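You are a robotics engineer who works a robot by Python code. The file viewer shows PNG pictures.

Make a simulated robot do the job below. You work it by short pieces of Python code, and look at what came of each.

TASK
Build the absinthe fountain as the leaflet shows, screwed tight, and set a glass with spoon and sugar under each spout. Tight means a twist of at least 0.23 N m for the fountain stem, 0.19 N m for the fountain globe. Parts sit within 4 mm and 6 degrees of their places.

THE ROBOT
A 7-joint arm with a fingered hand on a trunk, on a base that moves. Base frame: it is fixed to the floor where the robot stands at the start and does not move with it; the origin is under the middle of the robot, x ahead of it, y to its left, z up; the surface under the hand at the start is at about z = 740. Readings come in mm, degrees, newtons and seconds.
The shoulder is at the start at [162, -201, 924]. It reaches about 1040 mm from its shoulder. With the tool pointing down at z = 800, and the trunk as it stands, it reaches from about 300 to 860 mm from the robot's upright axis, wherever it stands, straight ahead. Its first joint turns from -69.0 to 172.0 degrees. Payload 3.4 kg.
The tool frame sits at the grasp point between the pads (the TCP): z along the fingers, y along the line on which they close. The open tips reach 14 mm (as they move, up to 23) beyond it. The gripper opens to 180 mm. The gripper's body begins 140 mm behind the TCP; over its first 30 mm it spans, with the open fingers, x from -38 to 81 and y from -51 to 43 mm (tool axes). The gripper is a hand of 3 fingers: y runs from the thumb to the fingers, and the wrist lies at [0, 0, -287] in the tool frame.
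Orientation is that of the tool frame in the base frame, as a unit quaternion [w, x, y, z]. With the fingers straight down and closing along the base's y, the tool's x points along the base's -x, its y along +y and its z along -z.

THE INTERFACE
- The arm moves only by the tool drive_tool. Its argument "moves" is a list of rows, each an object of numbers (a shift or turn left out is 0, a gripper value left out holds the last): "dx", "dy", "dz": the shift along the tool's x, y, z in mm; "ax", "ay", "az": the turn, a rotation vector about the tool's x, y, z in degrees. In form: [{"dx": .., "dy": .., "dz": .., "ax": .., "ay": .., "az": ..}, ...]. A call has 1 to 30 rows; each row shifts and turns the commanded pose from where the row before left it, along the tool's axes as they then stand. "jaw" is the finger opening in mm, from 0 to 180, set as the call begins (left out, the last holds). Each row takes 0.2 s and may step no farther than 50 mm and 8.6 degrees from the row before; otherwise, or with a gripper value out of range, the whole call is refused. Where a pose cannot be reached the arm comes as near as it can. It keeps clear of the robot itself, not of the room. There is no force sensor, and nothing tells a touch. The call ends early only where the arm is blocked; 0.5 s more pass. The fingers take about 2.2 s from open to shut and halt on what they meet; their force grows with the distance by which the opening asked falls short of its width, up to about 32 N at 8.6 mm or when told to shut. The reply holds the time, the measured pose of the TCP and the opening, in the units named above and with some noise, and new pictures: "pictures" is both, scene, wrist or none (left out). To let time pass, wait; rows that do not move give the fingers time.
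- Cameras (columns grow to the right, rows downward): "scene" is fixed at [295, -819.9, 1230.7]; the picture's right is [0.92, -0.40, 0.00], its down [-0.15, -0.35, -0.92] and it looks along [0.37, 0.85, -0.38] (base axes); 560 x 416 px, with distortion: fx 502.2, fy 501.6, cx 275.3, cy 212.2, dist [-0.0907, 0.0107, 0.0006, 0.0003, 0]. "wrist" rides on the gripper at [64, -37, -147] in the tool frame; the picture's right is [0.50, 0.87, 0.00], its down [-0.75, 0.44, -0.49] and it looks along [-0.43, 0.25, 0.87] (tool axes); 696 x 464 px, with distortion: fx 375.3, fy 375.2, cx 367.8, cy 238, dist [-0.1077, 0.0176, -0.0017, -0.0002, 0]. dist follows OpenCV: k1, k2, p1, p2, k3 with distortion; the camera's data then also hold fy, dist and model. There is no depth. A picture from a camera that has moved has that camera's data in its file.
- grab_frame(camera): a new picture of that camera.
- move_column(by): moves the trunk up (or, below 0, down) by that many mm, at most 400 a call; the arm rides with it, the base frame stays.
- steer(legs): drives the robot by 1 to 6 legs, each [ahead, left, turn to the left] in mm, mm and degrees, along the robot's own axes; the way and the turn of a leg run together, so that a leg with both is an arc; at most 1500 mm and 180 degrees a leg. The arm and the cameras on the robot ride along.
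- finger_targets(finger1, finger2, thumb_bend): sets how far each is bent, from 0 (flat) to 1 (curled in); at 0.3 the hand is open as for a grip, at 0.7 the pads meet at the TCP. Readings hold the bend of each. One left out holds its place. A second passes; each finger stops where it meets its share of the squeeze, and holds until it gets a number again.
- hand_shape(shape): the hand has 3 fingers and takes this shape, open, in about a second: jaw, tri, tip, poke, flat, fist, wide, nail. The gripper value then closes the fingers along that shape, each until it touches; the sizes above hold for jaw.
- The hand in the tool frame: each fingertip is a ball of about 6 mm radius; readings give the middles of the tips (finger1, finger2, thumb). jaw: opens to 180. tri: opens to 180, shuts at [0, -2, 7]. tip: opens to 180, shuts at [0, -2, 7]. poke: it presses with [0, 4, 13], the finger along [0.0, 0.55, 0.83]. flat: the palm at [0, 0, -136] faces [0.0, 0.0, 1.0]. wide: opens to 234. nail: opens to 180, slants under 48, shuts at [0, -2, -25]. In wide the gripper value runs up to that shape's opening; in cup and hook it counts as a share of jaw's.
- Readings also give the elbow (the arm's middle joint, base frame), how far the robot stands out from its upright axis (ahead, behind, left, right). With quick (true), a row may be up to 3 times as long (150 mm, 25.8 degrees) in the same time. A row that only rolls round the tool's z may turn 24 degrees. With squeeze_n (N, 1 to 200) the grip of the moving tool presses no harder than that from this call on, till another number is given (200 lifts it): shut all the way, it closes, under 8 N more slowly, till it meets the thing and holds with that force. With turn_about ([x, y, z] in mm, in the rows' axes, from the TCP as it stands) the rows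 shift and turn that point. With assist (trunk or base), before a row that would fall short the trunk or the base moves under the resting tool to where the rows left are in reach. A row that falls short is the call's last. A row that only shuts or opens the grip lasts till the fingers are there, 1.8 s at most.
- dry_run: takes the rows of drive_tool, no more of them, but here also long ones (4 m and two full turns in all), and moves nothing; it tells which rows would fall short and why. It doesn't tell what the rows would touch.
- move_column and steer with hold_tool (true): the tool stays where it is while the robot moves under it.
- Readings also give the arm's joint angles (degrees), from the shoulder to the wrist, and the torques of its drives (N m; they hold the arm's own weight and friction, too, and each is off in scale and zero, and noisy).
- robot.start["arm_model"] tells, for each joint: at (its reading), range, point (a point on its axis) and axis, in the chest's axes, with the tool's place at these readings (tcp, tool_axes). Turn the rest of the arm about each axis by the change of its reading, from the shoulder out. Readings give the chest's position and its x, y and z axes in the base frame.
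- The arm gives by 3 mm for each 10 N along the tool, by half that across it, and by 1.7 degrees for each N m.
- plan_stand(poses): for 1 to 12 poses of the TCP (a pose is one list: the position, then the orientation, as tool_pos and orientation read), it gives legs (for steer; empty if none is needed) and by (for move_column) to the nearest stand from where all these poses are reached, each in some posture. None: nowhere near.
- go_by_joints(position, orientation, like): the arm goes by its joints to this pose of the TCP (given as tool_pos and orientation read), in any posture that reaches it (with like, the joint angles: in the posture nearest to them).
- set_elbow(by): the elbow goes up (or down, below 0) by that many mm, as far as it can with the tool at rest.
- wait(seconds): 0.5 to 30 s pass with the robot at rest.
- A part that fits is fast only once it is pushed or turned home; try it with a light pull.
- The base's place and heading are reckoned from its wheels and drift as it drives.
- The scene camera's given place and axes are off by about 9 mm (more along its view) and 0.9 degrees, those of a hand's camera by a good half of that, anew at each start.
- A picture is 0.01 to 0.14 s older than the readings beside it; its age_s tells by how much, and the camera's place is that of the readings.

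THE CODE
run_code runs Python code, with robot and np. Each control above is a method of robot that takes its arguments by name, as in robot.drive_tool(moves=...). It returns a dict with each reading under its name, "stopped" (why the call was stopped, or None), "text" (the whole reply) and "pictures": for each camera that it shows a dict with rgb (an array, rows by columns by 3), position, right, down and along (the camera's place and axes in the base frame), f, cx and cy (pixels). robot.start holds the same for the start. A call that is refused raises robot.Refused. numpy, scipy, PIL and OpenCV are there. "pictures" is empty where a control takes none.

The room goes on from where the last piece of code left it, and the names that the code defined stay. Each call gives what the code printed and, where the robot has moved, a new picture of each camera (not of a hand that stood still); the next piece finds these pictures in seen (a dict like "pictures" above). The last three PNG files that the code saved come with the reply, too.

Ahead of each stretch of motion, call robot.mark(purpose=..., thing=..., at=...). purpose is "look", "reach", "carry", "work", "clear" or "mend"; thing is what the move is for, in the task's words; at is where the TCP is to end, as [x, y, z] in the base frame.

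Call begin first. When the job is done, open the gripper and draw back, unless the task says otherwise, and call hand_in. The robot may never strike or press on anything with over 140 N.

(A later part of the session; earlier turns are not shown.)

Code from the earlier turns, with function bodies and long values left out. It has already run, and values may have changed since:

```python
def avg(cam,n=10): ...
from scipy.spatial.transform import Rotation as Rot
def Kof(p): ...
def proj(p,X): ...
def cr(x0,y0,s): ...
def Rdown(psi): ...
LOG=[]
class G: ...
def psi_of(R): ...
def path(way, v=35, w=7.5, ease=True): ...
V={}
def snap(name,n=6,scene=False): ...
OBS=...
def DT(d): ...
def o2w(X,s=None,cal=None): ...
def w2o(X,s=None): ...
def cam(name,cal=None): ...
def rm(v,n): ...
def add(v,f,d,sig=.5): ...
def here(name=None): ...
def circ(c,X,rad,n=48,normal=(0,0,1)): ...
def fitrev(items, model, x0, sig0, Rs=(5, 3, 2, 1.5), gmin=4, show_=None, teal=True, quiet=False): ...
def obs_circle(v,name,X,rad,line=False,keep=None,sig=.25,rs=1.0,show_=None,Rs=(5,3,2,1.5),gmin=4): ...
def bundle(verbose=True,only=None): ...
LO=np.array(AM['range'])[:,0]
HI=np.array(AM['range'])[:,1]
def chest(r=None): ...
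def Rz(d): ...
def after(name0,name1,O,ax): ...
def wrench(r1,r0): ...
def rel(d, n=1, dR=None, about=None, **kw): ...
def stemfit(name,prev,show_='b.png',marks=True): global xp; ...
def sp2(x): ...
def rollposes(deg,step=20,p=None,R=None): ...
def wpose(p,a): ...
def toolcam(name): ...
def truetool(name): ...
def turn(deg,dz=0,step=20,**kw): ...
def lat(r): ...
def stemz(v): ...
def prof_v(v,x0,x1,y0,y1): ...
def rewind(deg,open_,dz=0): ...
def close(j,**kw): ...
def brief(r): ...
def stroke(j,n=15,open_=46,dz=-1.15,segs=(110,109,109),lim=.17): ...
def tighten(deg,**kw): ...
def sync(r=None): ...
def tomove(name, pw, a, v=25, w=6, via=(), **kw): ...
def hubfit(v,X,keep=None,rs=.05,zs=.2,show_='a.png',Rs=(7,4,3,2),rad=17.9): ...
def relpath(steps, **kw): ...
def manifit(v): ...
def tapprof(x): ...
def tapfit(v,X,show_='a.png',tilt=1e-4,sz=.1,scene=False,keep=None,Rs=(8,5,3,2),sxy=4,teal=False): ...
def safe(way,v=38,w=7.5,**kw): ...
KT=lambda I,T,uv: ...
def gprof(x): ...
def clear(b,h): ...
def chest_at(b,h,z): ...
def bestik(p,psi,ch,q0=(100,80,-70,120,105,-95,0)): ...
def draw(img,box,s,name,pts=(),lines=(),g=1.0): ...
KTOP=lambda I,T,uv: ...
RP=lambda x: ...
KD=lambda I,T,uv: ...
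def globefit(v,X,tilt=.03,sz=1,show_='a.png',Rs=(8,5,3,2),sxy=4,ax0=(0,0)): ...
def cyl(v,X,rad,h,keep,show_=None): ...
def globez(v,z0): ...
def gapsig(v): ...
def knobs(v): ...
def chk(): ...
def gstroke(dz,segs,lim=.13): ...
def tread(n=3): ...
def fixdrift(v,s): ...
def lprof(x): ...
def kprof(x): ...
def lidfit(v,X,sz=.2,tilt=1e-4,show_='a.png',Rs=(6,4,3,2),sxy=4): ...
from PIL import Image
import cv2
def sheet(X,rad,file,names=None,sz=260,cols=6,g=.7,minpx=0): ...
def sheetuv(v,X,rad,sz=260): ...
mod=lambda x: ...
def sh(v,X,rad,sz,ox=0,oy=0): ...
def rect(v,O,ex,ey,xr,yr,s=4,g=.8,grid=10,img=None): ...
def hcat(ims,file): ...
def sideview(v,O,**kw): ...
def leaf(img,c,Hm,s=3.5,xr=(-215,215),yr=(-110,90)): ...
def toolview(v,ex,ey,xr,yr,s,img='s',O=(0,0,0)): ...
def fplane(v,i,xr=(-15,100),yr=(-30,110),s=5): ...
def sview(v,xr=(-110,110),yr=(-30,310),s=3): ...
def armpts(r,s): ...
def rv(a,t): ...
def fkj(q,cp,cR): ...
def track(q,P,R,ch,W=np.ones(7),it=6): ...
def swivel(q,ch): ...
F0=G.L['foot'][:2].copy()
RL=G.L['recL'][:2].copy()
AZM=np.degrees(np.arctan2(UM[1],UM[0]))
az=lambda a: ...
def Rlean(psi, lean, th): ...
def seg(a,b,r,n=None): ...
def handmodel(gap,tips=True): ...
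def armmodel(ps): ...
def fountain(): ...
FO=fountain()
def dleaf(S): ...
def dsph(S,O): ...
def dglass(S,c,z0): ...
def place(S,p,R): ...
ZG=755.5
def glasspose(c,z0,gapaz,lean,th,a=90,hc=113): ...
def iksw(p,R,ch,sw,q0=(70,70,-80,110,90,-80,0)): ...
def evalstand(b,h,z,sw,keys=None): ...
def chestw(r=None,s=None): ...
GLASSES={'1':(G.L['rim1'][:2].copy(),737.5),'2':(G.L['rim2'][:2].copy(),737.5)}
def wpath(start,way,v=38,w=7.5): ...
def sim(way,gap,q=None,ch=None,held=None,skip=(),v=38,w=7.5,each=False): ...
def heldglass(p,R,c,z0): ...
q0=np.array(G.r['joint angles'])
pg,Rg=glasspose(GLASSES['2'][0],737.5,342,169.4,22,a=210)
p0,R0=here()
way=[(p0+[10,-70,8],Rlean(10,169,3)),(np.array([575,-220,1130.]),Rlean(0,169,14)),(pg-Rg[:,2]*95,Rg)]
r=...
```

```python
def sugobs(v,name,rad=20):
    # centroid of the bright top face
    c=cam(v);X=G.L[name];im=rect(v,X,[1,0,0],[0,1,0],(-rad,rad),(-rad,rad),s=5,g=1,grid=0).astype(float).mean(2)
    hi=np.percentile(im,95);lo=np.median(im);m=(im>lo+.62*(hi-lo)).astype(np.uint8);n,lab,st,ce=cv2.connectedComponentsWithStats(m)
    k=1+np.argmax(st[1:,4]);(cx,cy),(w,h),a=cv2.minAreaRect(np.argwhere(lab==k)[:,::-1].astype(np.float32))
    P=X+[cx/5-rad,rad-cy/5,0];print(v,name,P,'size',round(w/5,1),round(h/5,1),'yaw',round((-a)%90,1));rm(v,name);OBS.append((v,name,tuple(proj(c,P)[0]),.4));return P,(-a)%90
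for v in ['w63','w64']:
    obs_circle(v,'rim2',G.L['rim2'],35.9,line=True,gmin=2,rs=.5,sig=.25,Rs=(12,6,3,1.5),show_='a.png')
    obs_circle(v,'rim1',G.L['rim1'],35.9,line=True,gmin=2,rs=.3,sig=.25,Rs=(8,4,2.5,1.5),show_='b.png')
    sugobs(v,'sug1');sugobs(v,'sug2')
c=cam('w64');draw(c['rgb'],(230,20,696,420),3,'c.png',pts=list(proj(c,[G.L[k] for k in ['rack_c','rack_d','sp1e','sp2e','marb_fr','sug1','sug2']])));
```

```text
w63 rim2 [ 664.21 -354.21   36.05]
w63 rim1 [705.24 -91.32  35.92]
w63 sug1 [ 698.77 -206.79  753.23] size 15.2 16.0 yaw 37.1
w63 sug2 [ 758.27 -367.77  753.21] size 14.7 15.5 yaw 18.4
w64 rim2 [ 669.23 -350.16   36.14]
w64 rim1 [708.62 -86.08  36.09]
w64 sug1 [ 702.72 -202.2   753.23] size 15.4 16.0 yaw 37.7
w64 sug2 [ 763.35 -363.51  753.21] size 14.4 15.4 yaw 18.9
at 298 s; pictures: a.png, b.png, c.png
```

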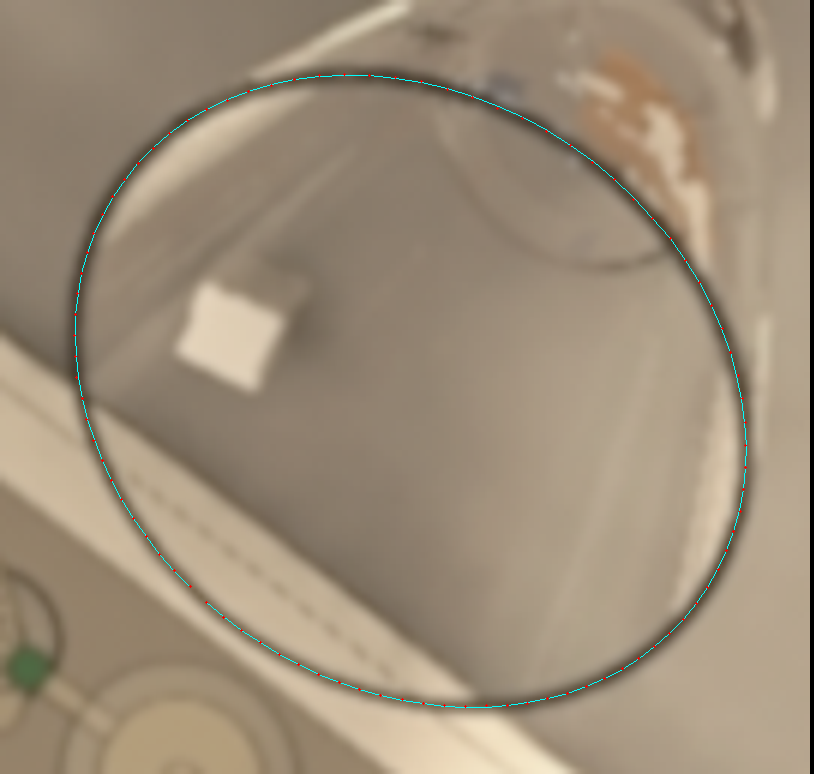

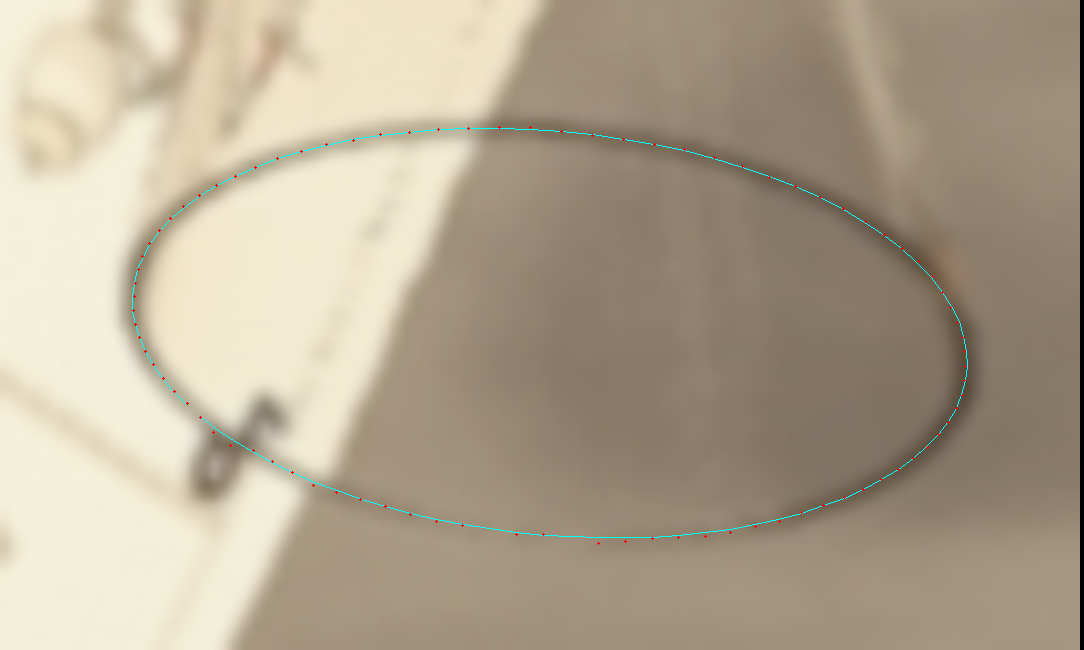

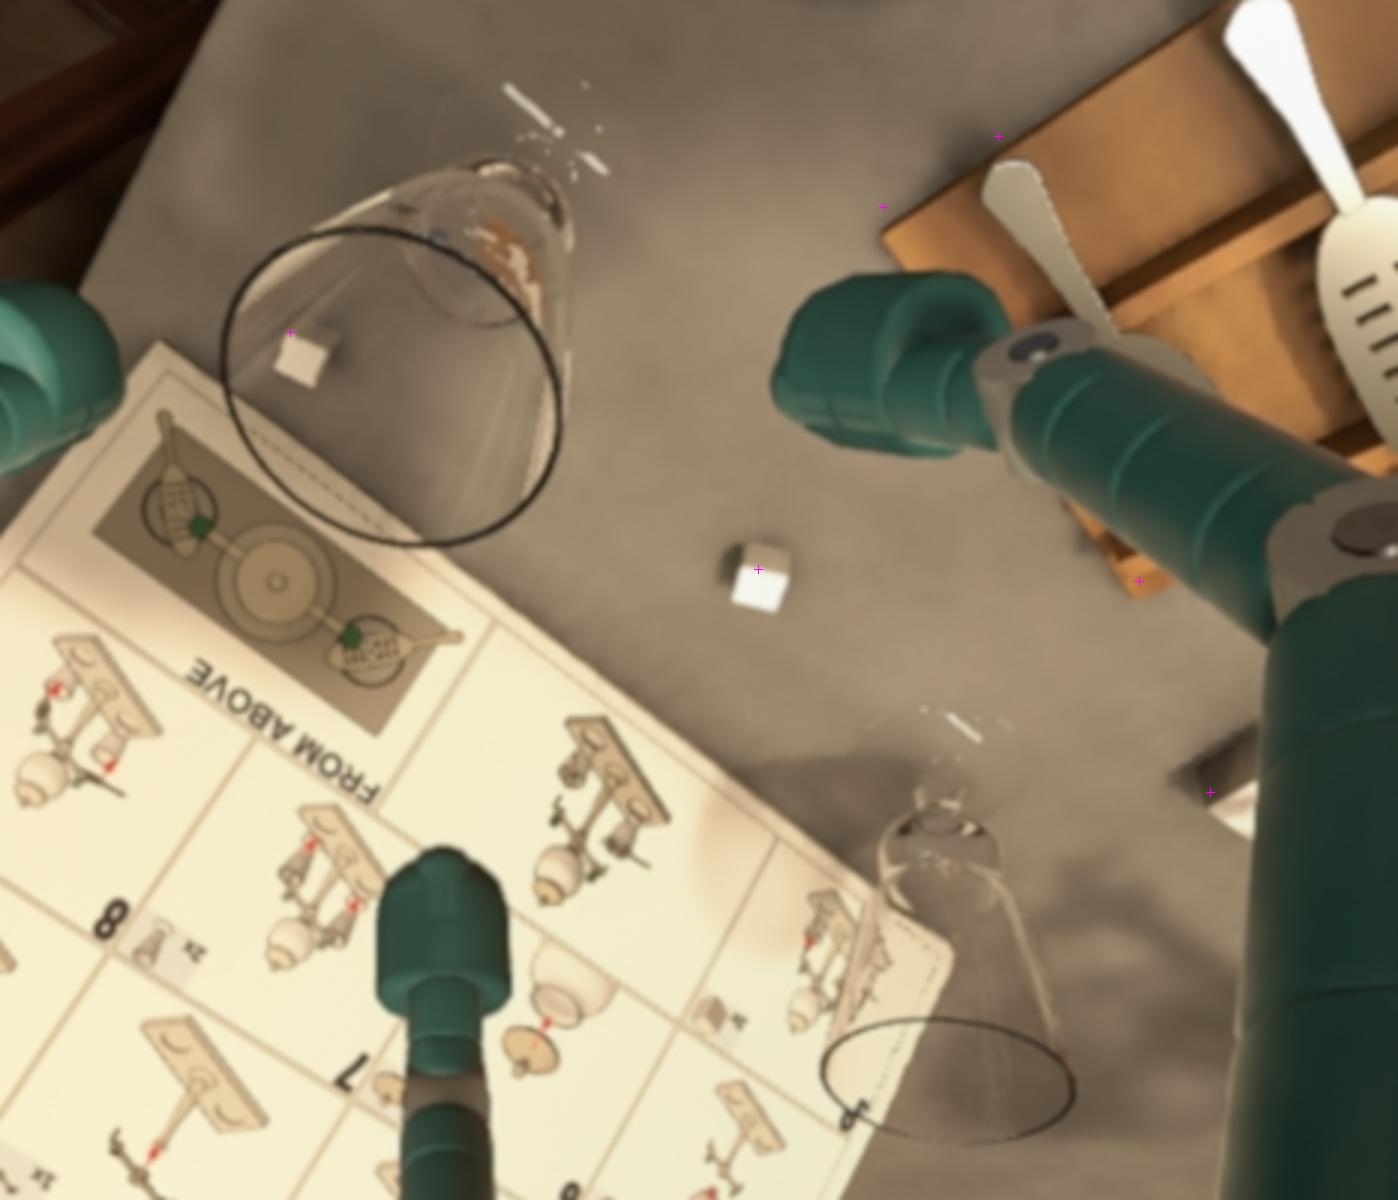

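```python
add('w64',cr(230,20,3),{'rack_c':(882,234),'marb_fr':(1207,810),'rack_d':(1136,600)},.6)
rm('w64','sug2');rm('w63','sug2')
bundle(False,only=['rim1','rim2','sug1','sug2','rack_c','sp1t','sp1e','sp2t','sp2e','recL','recR','foot'])
print(G.cal['view']['w63'],G.cal['view']['w64'])
big=avg('wrist',30);V['w64b']=(big,G.stand,G.r);G.cal['view']['w64b']=G.cal['view']['w64']
draw(big['rgb'],(250,145,395,275),10,'a.png');
```

```text
cost 133.1 n 852 scene [ 2.26 -1.79 16.24 -0.82 -0.53 -0.1 ] 
wrist [-3.06  1.7   4.69  0.47 -0.53  0.01] +- [0.25 0.33 0.61 0.05 0.04 0.05] 
drift {0: array([0., 0., 0.]), 1: array([-0.34, -0.35,  0.42]), 2: array([ 0.91, -0.2 ,  0.38]), 3: array([-1.8 , -1.74,  0.38]), 4: array([-0.92, -0.77,  0.4 ]), 5: array([-2.17, -4.41,  0.04])}
  rim1 [704.18 -93.12 873.37] +- [0.78 0.82 0.74]
  rim2 [ 663.5  -355.23  873.4 ] +- [1.09 0.94 0.81]
  sug1 [ 697.96 -208.09  753.75] +- [0.91 0.87 0.85]
  sug2 [ 757.84 -370.89  753.75] +- [1.19 1.07 0.9 ]
  rack_c [ 600.23 -278.4   743.16] +- [0.98 0.91 0.89]
  sp1t [ 514.59 -124.96  761.73] +- [0.92 1.01 1.24]
  sp1e [ 505.97 -277.73  761.68] +- [1.08 1.14 1.12]
  sp2t [ 574.92 -128.64  761.71] +- [1.02 1.07 1.24]
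  sp2e [ 565.96 -280.7   761.7 ] +- [1.18 1.2  1.13]
  recL [488.19 221.9  759.04] +- [0.58 0.68 0.74]
  recR [547.94 -10.01 759.06] +- [0.66 0.73 0.75]
  foot [517.91 105.72 761.16] +- [0.58 0.68 0.74]
big: [('s0', 'stud', [0.2, 1.1]), ('w0', 'marb_nl', [-0.2, 1.1]), ('w0', 'pin1', [-0.8, 1.7]), ('w3', 'tray_fl', [-1.8, 0.3]), ('w21', 'marb_fl', [-1.5, 0.8]), ('w51', 'pin1', [-1.3, 1.4]), ('w51', 'pin2', [-1.0, 0.8]), ('w54', 'pin1', [1.3, -0.0]), ('w55', 'tray_fl', [-1.2, -1.5]), ('s62', 'sp1e', [1.1, -0.4]), ('s62', 'sp2e', [1.0, -0.2]), ('s0', 'tip2', [0.5, 1.0])]
[-0.41 -0.49 -0.26  0.01 -0.   -0.  ] [ 0.16 -0.38  0.4   0.02 -0.   -0.01]
at 298 s; pictures: a.png
```

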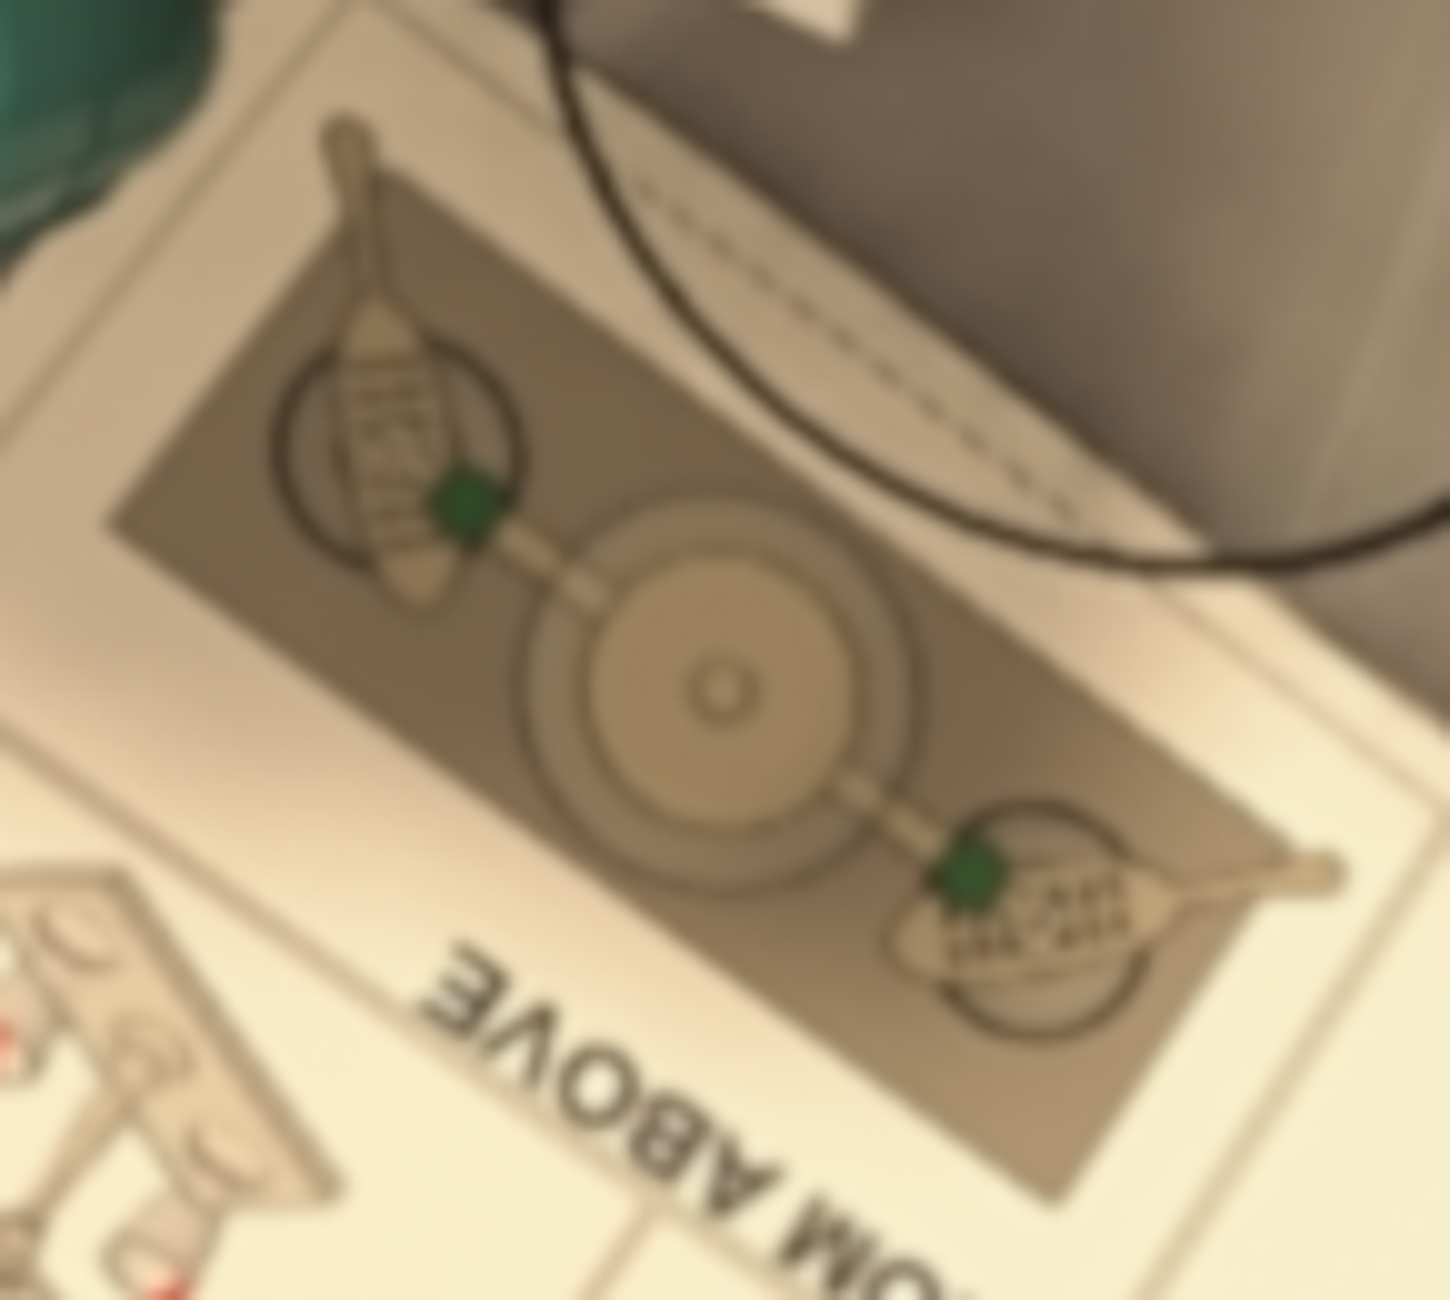

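```python
f=cr(250,145,10);c=cam('w64b')
cs=np.array([f(1057,1211),f(102,525),f(385,165),f(1292,852)])
und=cv2.undistortPointsIter(cs.reshape(-1,1,2).astype(float),Kof(c),np.array(c['dist']),None,None,(3,50,1e-9)).reshape(-1,2)
Hm=cv2.getPerspectiveTransform(np.float32([[-175,70],[175,70],[175,-70],[-175,-70]]),np.float32(und))
im,P=leaf(big['rgb'],c,Hm)
fl=im.astype(float);fl=fl/(cv2.GaussianBlur(fl.mean(2),(0,0),40)[...,None]+5);im=np.clip((fl-.5)*260,0,255).astype(np.uint8);im0=im.copy()
half=np.array([(0,0),(1,4),(4,8),(10,12),(20,15.3),(30,16.6),(48.5,17),(67,16.6),(77,15.3),(87,12),(93,8),(96.5,3.4),(110,3.6),(125,4.3),(147,7.2),(151,5),(154,0)],float)
SPO=np.vstack([half,half[::-1]*[1,-1]])
for sg in (-1,1):
    cv2.circle(im,P(120*sg,0),int(36*3.5),(0,255,255),1)
    d=np.array([sg*.7071,-.7071]);n=np.array([-d[1],d[0]])
    cv2.polylines(im,[np.array([P(*(np.array([120*sg,0])+d*(x-48.5)+n*y)) for x,y in SPO],np.int32)],True,(255,0,255),1)
Image.fromarray(np.vstack([im0,im])).save('a.png')
```

```text
at 298 s; pictures: a.png
```

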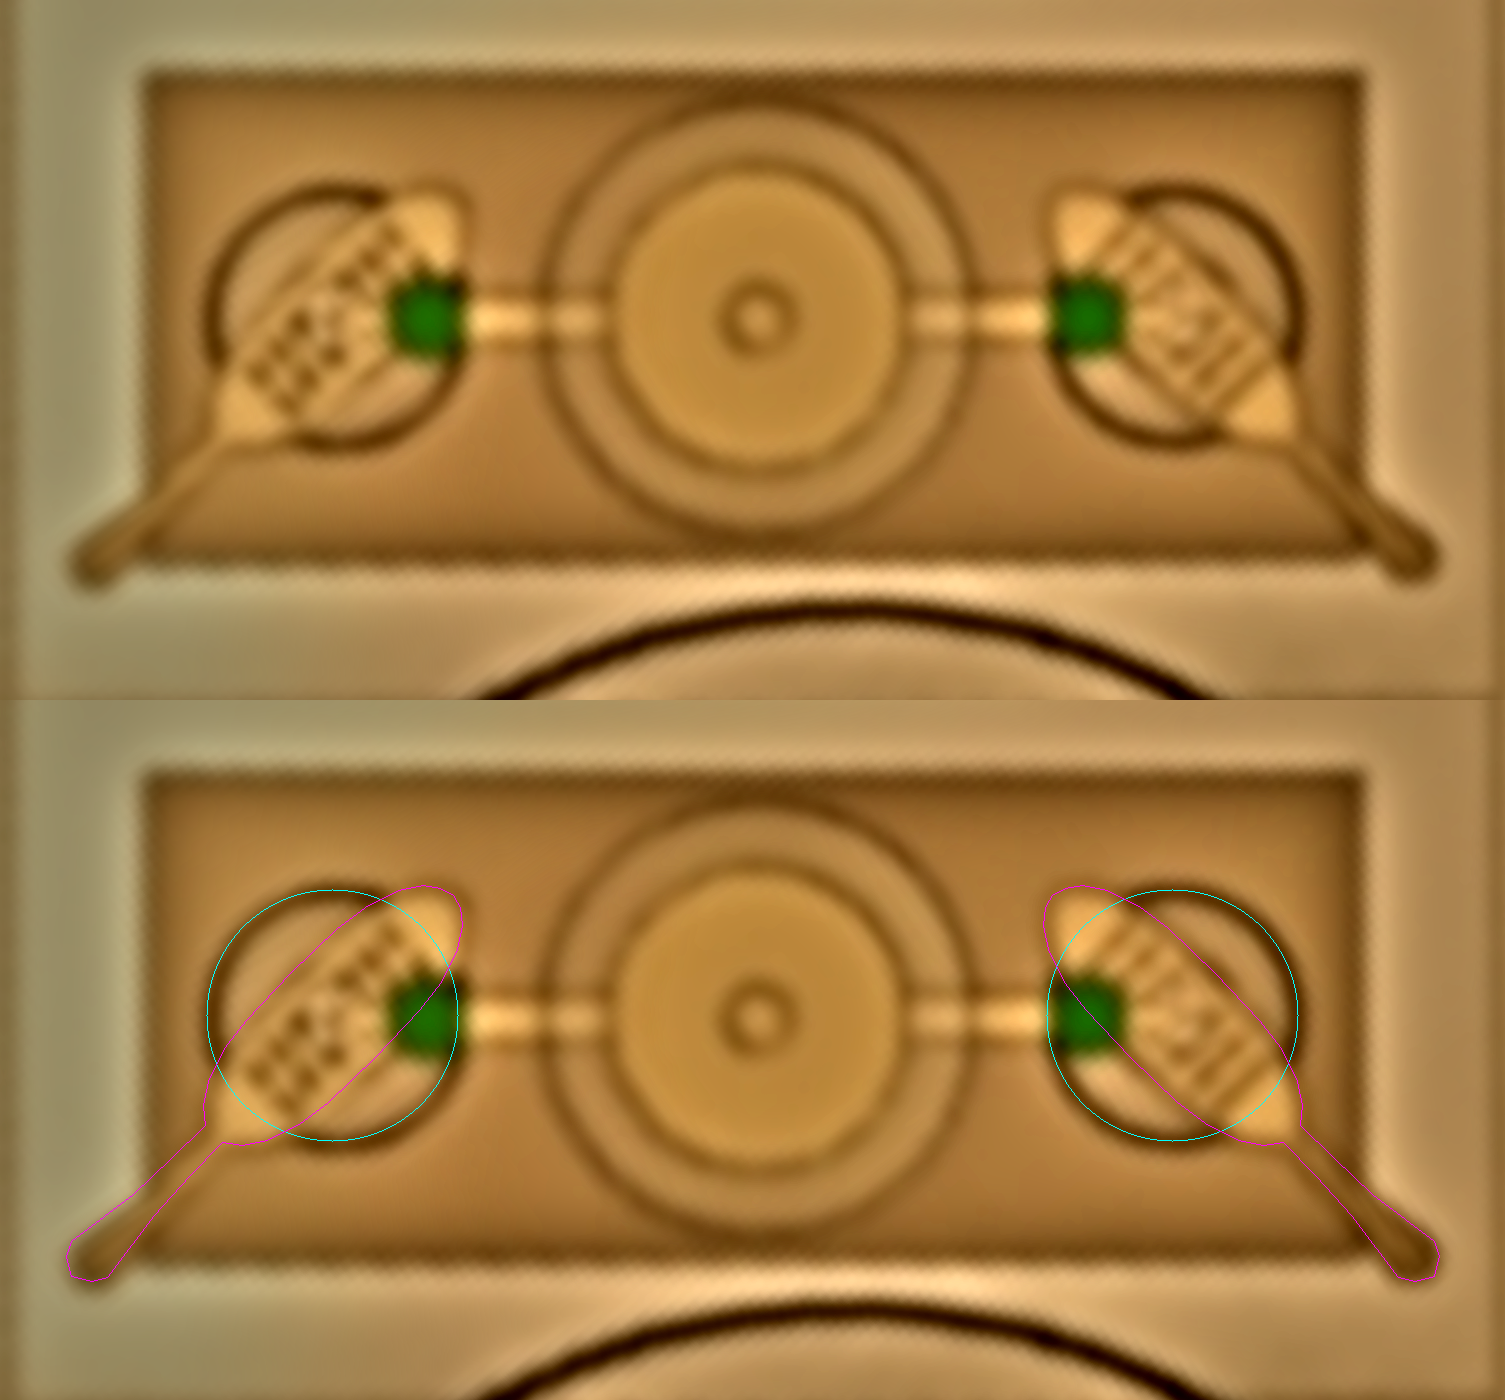

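```python
F0=G.L['foot'][:2].copy();RL=G.L['recL'][:2].copy();RR_=G.L['recR'][:2].copy()
GLASSES={'1':(G.L['rim1'][:2].copy(),737.9),'2':(G.L['rim2'][:2].copy(),737.9)}
pg,Rg=glasspose(GLASSES['2'][0],737.9,342,169.4,22,a=210)
pt,Rt=truetool('w64');print(pt,pg-pt,Rt.T@(pg-pt),Rot.from_matrix(Rg@Rt.T).as_rotvec(degrees=True))
q=sim([(pg,Rg)],104,each=True,v=20)
sync()
r=relpath([((pg-pt)*.85,3,Rg@Rt.T),((pg-pt)*.15,1)])
snap('w65',8,True)
obs_circle('w65','rim2',G.L['rim2'],35.9,line=True,gmin=2,rs=.5,sig=.25,Rs=(12,6,3,1.5),show_='a.png')
```

```text
[ 630.06 -339.08  946.42] [ 30.86 -15.68 -89.03] [ 6.04 -8.66 94.94] [-0.18 -0.21 -0.62]
[ 632. -343.  939.] [322. 286. 999. 196.  56. 899.  17.   0.] [  92.   58. -130.   69.   97.  -34.  -90.] 37
[ 639. -346.  920.] [314. 288. 999. 180.  40. 880.  18.   0.] [  88.   56. -129.   64.  100.  -33.  -93.] 39
[ 646. -348.  900.] [308. 292. 999. 164.  26. 860.  21.   0.] [  84.   53. -126.   58.  104.  -32.  -97.] 41
[ 653. -351.  881.] [300. 294. 999. 149.  14. 841.  24.   0.] [  79.   50. -123.   50.  108.  -33. -102.] 43
[ 658. -354.  865.] [283. 296. 999. 136.  13. 825.  28.   0.] [  75.   46. -119.   43.  112.  -34. -108.] 46
[ 661. -355.  857.] [271. 297. 999. 130.  14. 817.  31.   0.] [  73.   44. -116.   38.  113.  -35. -111.] 48
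6 rows; arm-F,hand-F,held-F,leaf,glass,zmin,qmargin [271. 286. 999. 130.  13. 817.  17.] ikerr 0.0 end q [  73.   44. -116.   38.  113.  -35. -111.] sw 48 end [271. 297. 999. 130.  14. 817.  31.]
t 300.7 world [ 659.86 -356.74  858.32] err [-1.18 -1.29 -0.01] psi -12.1 roterr [-0.22 -0.07 -0.1 ] gap 103.9 
  q [73.0, 46.2, -114.7, 40.9, 110.4, -35.1, -109.7] tau [23.18, 5.18, 3.94, -2.55, -0.82, 0.29, 0.0] elbow [261.6, -184.1, 1313.4] 
  tips [[51.4, 28.0, 6.2], [-50.6, 29.8, 7.1], [0.5, -59.2, 6.6]] 
  dF [ 26.47 -11.11 -16.19   3.03   5.25   0.87]
w65 rim2 [ 662.31 -356.31   35.81]
at 301 s; pictures: scene, wrist, a.png
```

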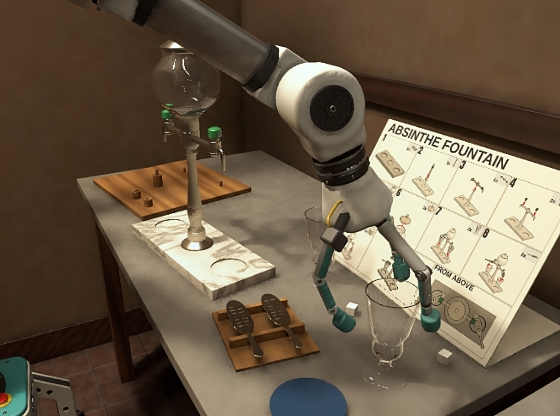

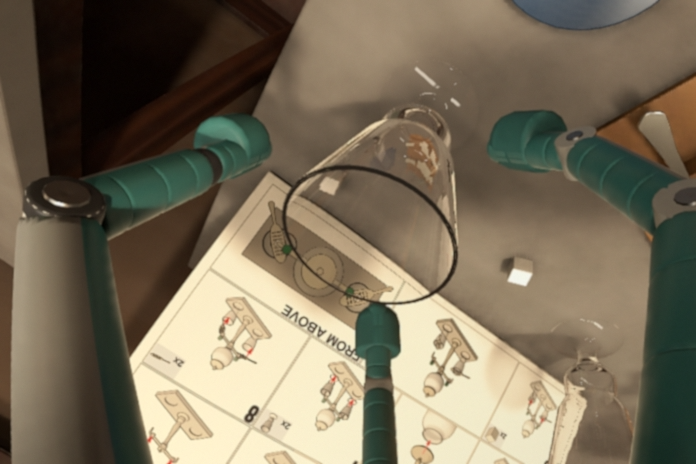

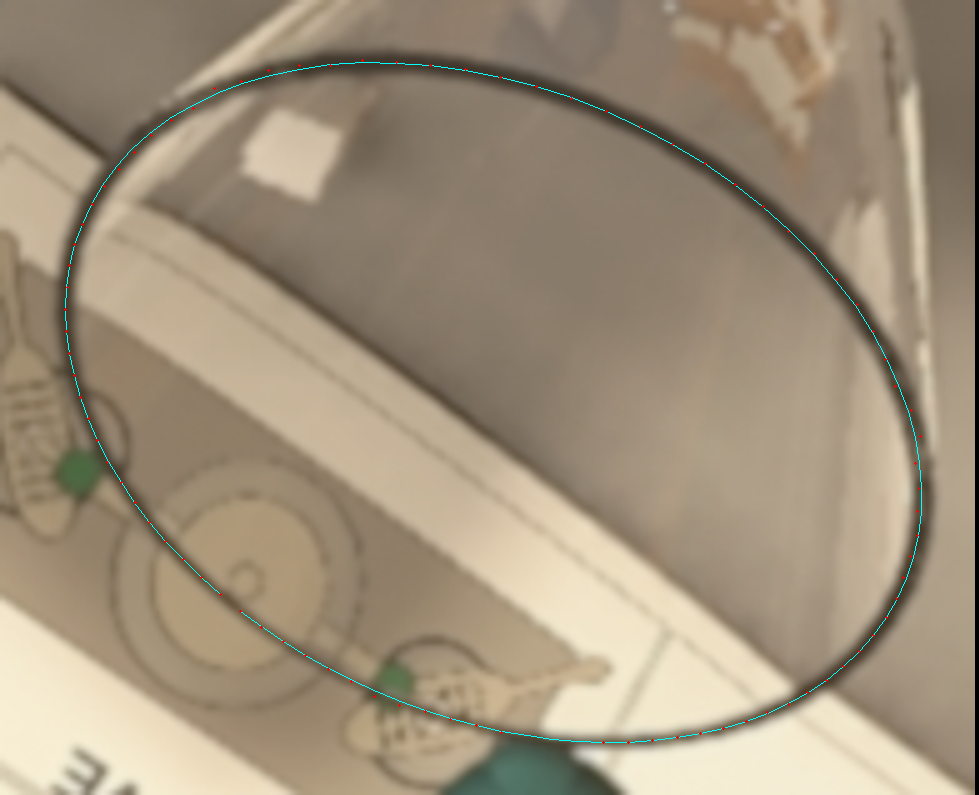

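```python
def rimfit(v,X0,ax0=(0,0),rs=.05,show_='a.png',Rs=(8,4,2.5,1.5),st=.1):
    def mod(x):
        a=np.array([x[3],x[4],1.]);return [(0,x[5]),(1,x[5])],x[:3],a/np.linalg.norm(a)
    x=fitrev([(v,(0,),None)],mod,[*X0,*ax0,35.9],np.array([8,8,8,st,st,rs]),Rs=Rs,gmin=2,show_=show_,quiet=True)
    p,R=truetool(v);a=mod(x)[2];print(v,'rim',x[:3].round(1),'tilt',np.degrees(x[3:5]).round(2),'foot',(x[:3]-135.5*a).round(1),'in tool',(R.T@(x[:3]-p)).round(2),(R.T@a).round(4));return x[:3],a
rimfit('w65',G.L['rim2'])
r=close(48,squeeze_n=8);brief(r)
snap('w66',8,True);rimfit('w66',G.L['rim2']);print(r['bend'])
```

```text
w65 rim [ 662.8 -356.1  872.9] tilt [-0.23 -0.18] foot [ 663.4 -355.7  737.4] in tool [ -7.88  -2.01 -12.47] [-0.34 -0.14 -0.93]
t 301.9 q7 -110.1 tau7 -0.18 gap 64.8 rad [37.8 39.4 37.3] lat [-0.1 -0.5  0.2] tipz [7.4 7.1 6.8] pos [662.9, -354.1, 860.0] 
w66 rim [ 663.7 -356.   873.3] tilt [-0.37 -0.19] foot [ 664.6 -355.6  737.8] in tool [ -7.43  -1.75 -13.29] [-0.34 -0.14 -0.93]
[0.56, 0.55, 0.56]
at 302 s; pictures: scene, wrist, a.png
```

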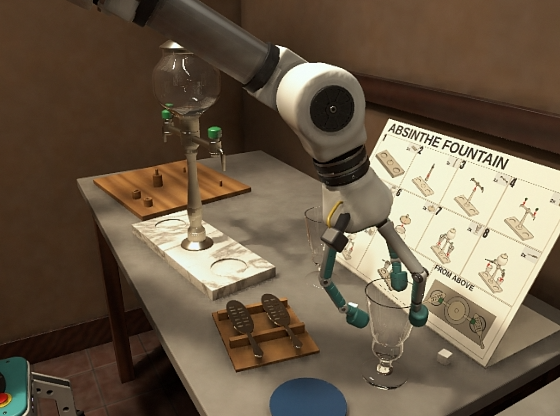

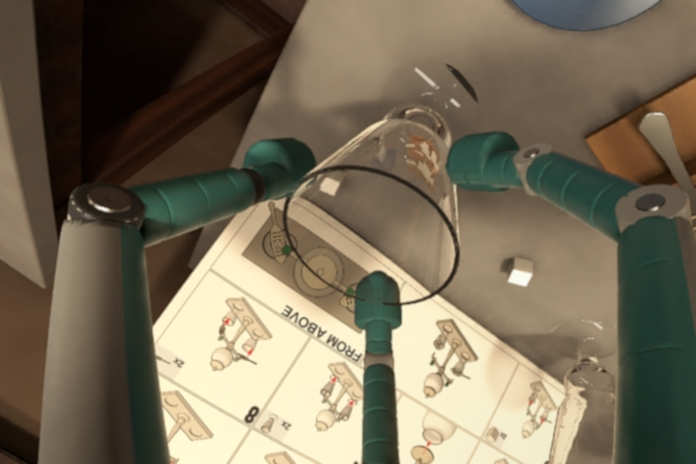

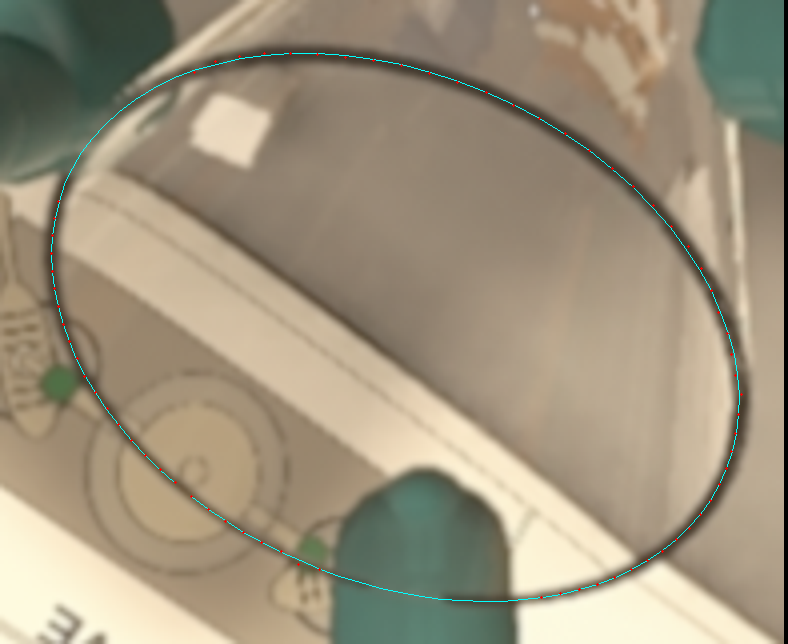

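```python
pL,RLg=glasspose(RL,ZG,302,129.4,22,a=210)
robot.mark(purpose='carry',thing='glass',at=[float(x) for x in w2o(pL)])
def ringtool(v,X,a,**kw):
    p,R=truetool(v);aw=R@a;Xw,aw=rimfit(v,p+R@X,aw[:2]/aw[2],**kw);return R.T@(Xw-p),R.T@aw
p,R=truetool('w66');Xt,at_=ringtool('w66',R.T@(G.L['rim2']-p),R.T@[0,0,1.]);X66,a66=Xt,at_
r=relpath([([0,0,8],1),([-3,3,37],2)])
snap('w67',8,True);Xt,at_=ringtool('w67',Xt,at_);print(Xt-X66,np.degrees(at_-a66))
```

```text
w66 rim [ 663.7 -356.   873.3] tilt [-0.37 -0.19] foot [ 664.6 -355.6  737.8] in tool [ -7.43  -1.75 -13.29] [-0.34 -0.14 -0.93]
t 303.8 world [ 657.07 -352.57  901.12] err [-0.98 -0.12 -2.21] psi -12.1 roterr [-0.11 -0.14 -0.11] gap 64.8 
  q [81.1, 52.7, -120.0, 54.8, 102.5, -35.0, -99.2] tau [23.58, 2.42, 6.23, -2.95, -0.82, 0.41, -0.02] elbow [242.9, -220.2, 1351.1] 
  tips [[33.2, 19.4, 6.7], [-33.9, 20.1, 7.1], [0.2, -37.3, 6.8]] 
  dF [-4.   -1.78 -1.21  0.39 -0.98  0.39]
w67 rim [ 658.7 -351.7  916. ] tilt [-1.21  0.21] foot [ 661.6 -352.2  780.6] in tool [ -6.86  -1.62 -13.28] [-0.33 -0.14 -0.93]
[0.56 0.14 0.01] [ 0.64  0.46 -0.3 ]
at 304 s; pictures: scene, wrist, a.png
```

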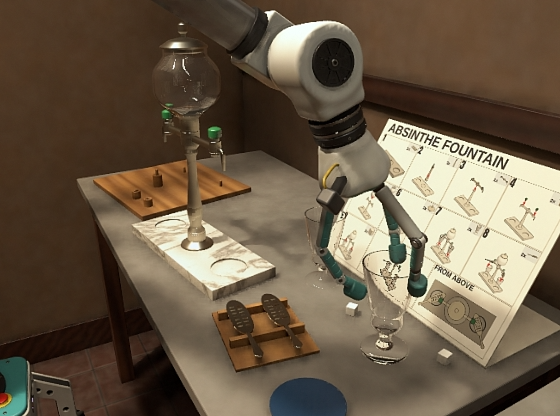

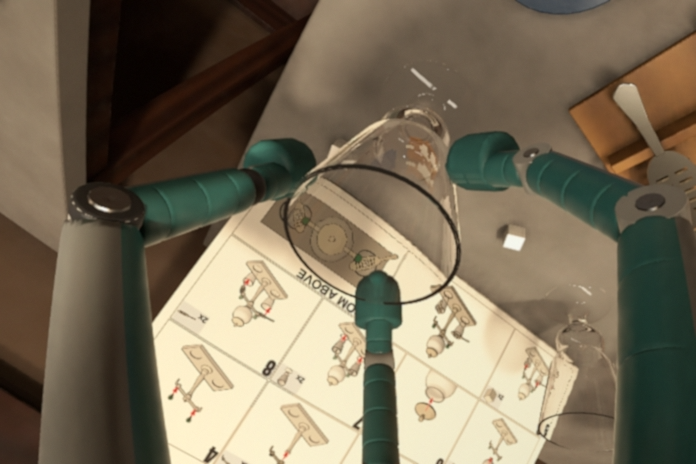

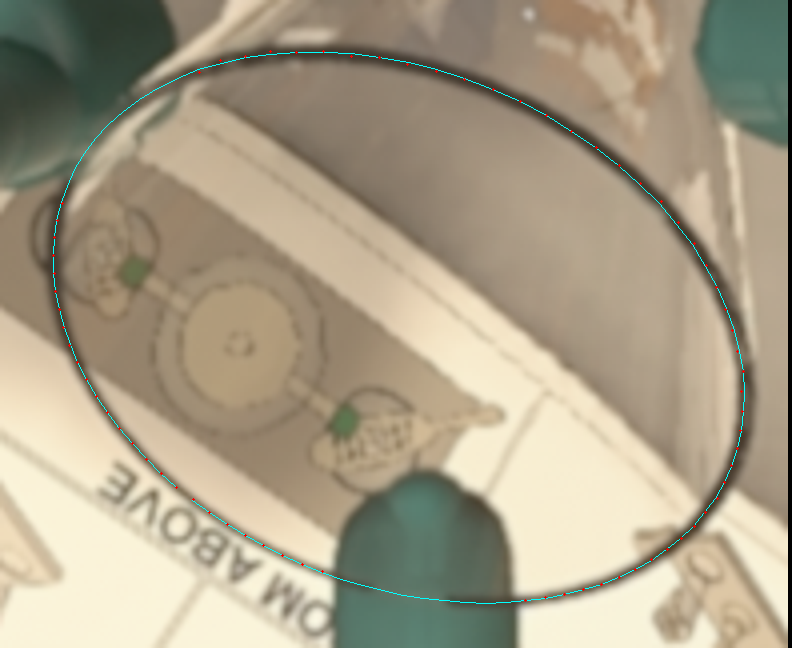

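```python
def heldpose(c,z0,Rn):
    a=Rn@at_;Q=Rot.from_rotvec(np.cross(a,[0,0,1])).as_matrix();R=Q@Rn;return np.r_[c,z0+135.5]-R@Xt,R
def hgl():
    e1=np.cross(at_,[0,1,0]);e1/=np.linalg.norm(e1);e2=np.cross(at_,e1)
    return np.array([[*(Xt+at_*(h-135.5)+r*(e1*np.cos(t)+e2*np.sin(t))),1] for r,h in [(32,1),(21,42),(27,70),(36,135)] for t in np.radians(np.arange(0,360,20))])
gp=lambda c,dz,rot:heldpose(np.array(c,float),ZG+dz,Rz(rot)@RLg)
way=[gp([520,-210],42,40),gp(F0+az(AZM+90)[:2]*124,32,22),gp(RL+az(AZM+58)[:2]*100,24,4),gp(RL+az(AZM+30)[:2]*55,19,0),gp(RL,14,0)]
q=sim(way,65,held=hgl(),skip=('2',),each=True,v=32)
```

```text
[ 641. -341.  905.] [303. 285. 302. 130. 170. 784.  23.   0.] [  84.   56. -124.   63.   97.  -33.  -92.] 36
[ 615. -319.  909.] [287. 257. 275. 153. 156. 788.  17.   0.] [  89.   60. -130.   75.   87.  -31.  -79.] 35
[ 591. -297.  912.] [272. 229. 248. 175. 145. 791.  13.   0.] [  93.   64. -134.   84.   77.  -32.  -69.] 33
[ 568. -274.  915.] [258. 201. 222. 195. 138. 794.  12.   0.] [  95.   67. -135.   92.   68.  -33.  -61.] 30
[ 547. -250.  917.] [239. 175. 197. 214. 134. 796.  12.   0.] [  95.   70. -135.   98.   61.  -36.  -54.] 28
[ 528. -225.  918.] [221. 149. 173. 230. 134. 797.  12.   0.] [  95.   72. -135.  104.   56.  -38.  -49.] 26
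[ 511. -199.  918.] [201. 125. 150. 244. 135. 797.  12.   0.] [  95.   72. -135.  109.   51.  -41.  -42.] 24
[ 494. -172.  918.] [180. 102. 127. 257. 141. 797.  12.   0.] [  93.   73. -135.  113.   45.  -45.  -34.] 23
[ 477. -144.  917.] [161.  82. 107. 270. 151. 796.  13.   0.] [  92.   72. -134.  118.   41.  -48.  -27.] 22
[ 460. -115.  916.] [145.  65.  93. 283. 165. 796.  13.   0.] [  90.   71. -134.  122.   37.  -52.  -19.] 21
[444. -86. 915.] [131.  57.  83. 294. 181. 794.  13.   0.] [  88.   69. -134.  125.   34.  -56.  -12.] 20
[430. -55. 914.] [120.  56.  81. 305. 200. 793.  14.   0.] [  86.   66. -133.  128.   31.  -61.   -5.] 19
[418. -24. 912.] [113.  58.  87. 313. 219. 792.  13.   0.] [  85.   63. -133.  131.   30.  -65.    2.] 18
[407.   7. 911.] [109.  47.  93. 321. 239. 790.  12.   0.] [  83.   58. -132.  132.   30.  -69.    8.] 16
[400.  38. 910.] [108.  42.  80. 329. 258. 789.  11.   0.] [  81.   53. -130.  133.   31.  -73.   14.] 14
[396.  69. 908.] [110.  42.  71. 337. 276. 788.  11.   0.] [  80.   48. -129.  133.   33.  -77.   19.] 12
[395. 103. 907.] [114.  49.  68. 345. 295. 787.  13.   0.] [  78.   42. -126.  131.   36.  -81.   25.] 10
[393. 142. 906.] [114.  40.  74. 357. 318. 785.  15.   0.] [  77.   35. -123.  129.   40.  -84.   31.] 7
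[392. 182. 905.] [110.  38.  68. 374. 344. 784.  18.   0.] [  75.   29. -120.  126.   44.  -88.   35.] 4
[391. 217. 903.] [104.  37.  62. 390. 368. 783.  22.   0.] [  74.   23. -118.  122.   48.  -90.   39.] 2
[391. 243. 901.] [ 91.  47.  65. 404. 387. 781.  23.   0.] [  73.   19. -116.  119.   50.  -92.   43.] 0
[394. 255. 899.] [ 84.  50.  66. 407. 393. 779.  22.   0.] [  72.   16. -114.  116.   52.  -93.   44.] -1
[430. 261. 897.] [ 71.  38.  43. 381. 374. 776.  24.   0.] [  72.   15. -113.  110.   54.  -91.   41.] 0
[461. 257. 894.] [ 62.  39.  32. 355. 354. 773.  26.   0.] [  73.   15. -112.  105.   55.  -89.   38.] 1
[479. 237. 891.] [ 58.  36.  38. 328. 326. 771.  28.   0.] [  73.   17. -112.  104.   55.  -87.   35.] 2
[486. 223. 890.] [ 52.  32.  47. 313. 310. 769.  29.   0.] [  74.   19. -112.  104.   55.  -86.   34.] 3
26 rows; arm-F,hand-F,held-F,leaf,glass,zmin,qmargin [ 52.  32.  32. 130. 134. 769.  11.] ikerr 0.0 end q [  74.   19. -112.  104.   55.  -86.   34.] sw 3 end [ 52.  32.  47. 313. 310. 769.  29.]
at 304 s; pictures: none, as the robot has not moved
```

```python
r=safe(way,v=32)
snap('w68',10,True);Xo,ao=Xt,at_;Xt,at_=ringtool('w68',Xt,at_);print(Xt-Xo,np.degrees(at_-ao))
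c=cam('w68');p,R=truetool('w68');ft=p+R@(Xt-135.5*at_)
draw(c['rgb'],(300,20,540,200),6,'b.png',lines=[circ(c,G.L['recL'],34),circ(c,ft,32,normal=R@at_)]);
c=cam('s_w68');draw(c['rgb'],(120,100,240,260),7,'c.png',lines=[circ(c,p+R@Xt,36,normal=R@at_)],g=.8);
```

```text
t 310.2 world [488.01 222.92 891.83] err [1.81 0.36 1.72] psi 28.1 roterr [ 0.17 -0.    0.02] gap 63.8 
  q [68.5, 20.3, -106.4, 103.7, 50.6, -89.8, 31.0] tau [22.07, -0.55, 8.61, 3.94, -1.25, -0.43, -0.01] elbow [333.7, -32.1, 1264.7] 
  tips [[32.6, 19.7, 6.7], [-33.9, 20.1, 7.1], [0.2, -37.3, 6.8]] 
w68 rim [490.2 223.1 906. ] tilt [-1.23  1.83] foot [493.1 218.7 770.6] in tool [ -6.44  -0.76 -12.75] [-0.3  -0.12 -0.95]
[0.43 0.85 0.53] [ 1.82  0.83 -0.72]
at 310 s; pictures: scene, wrist, a.png, b.png, c.png
```

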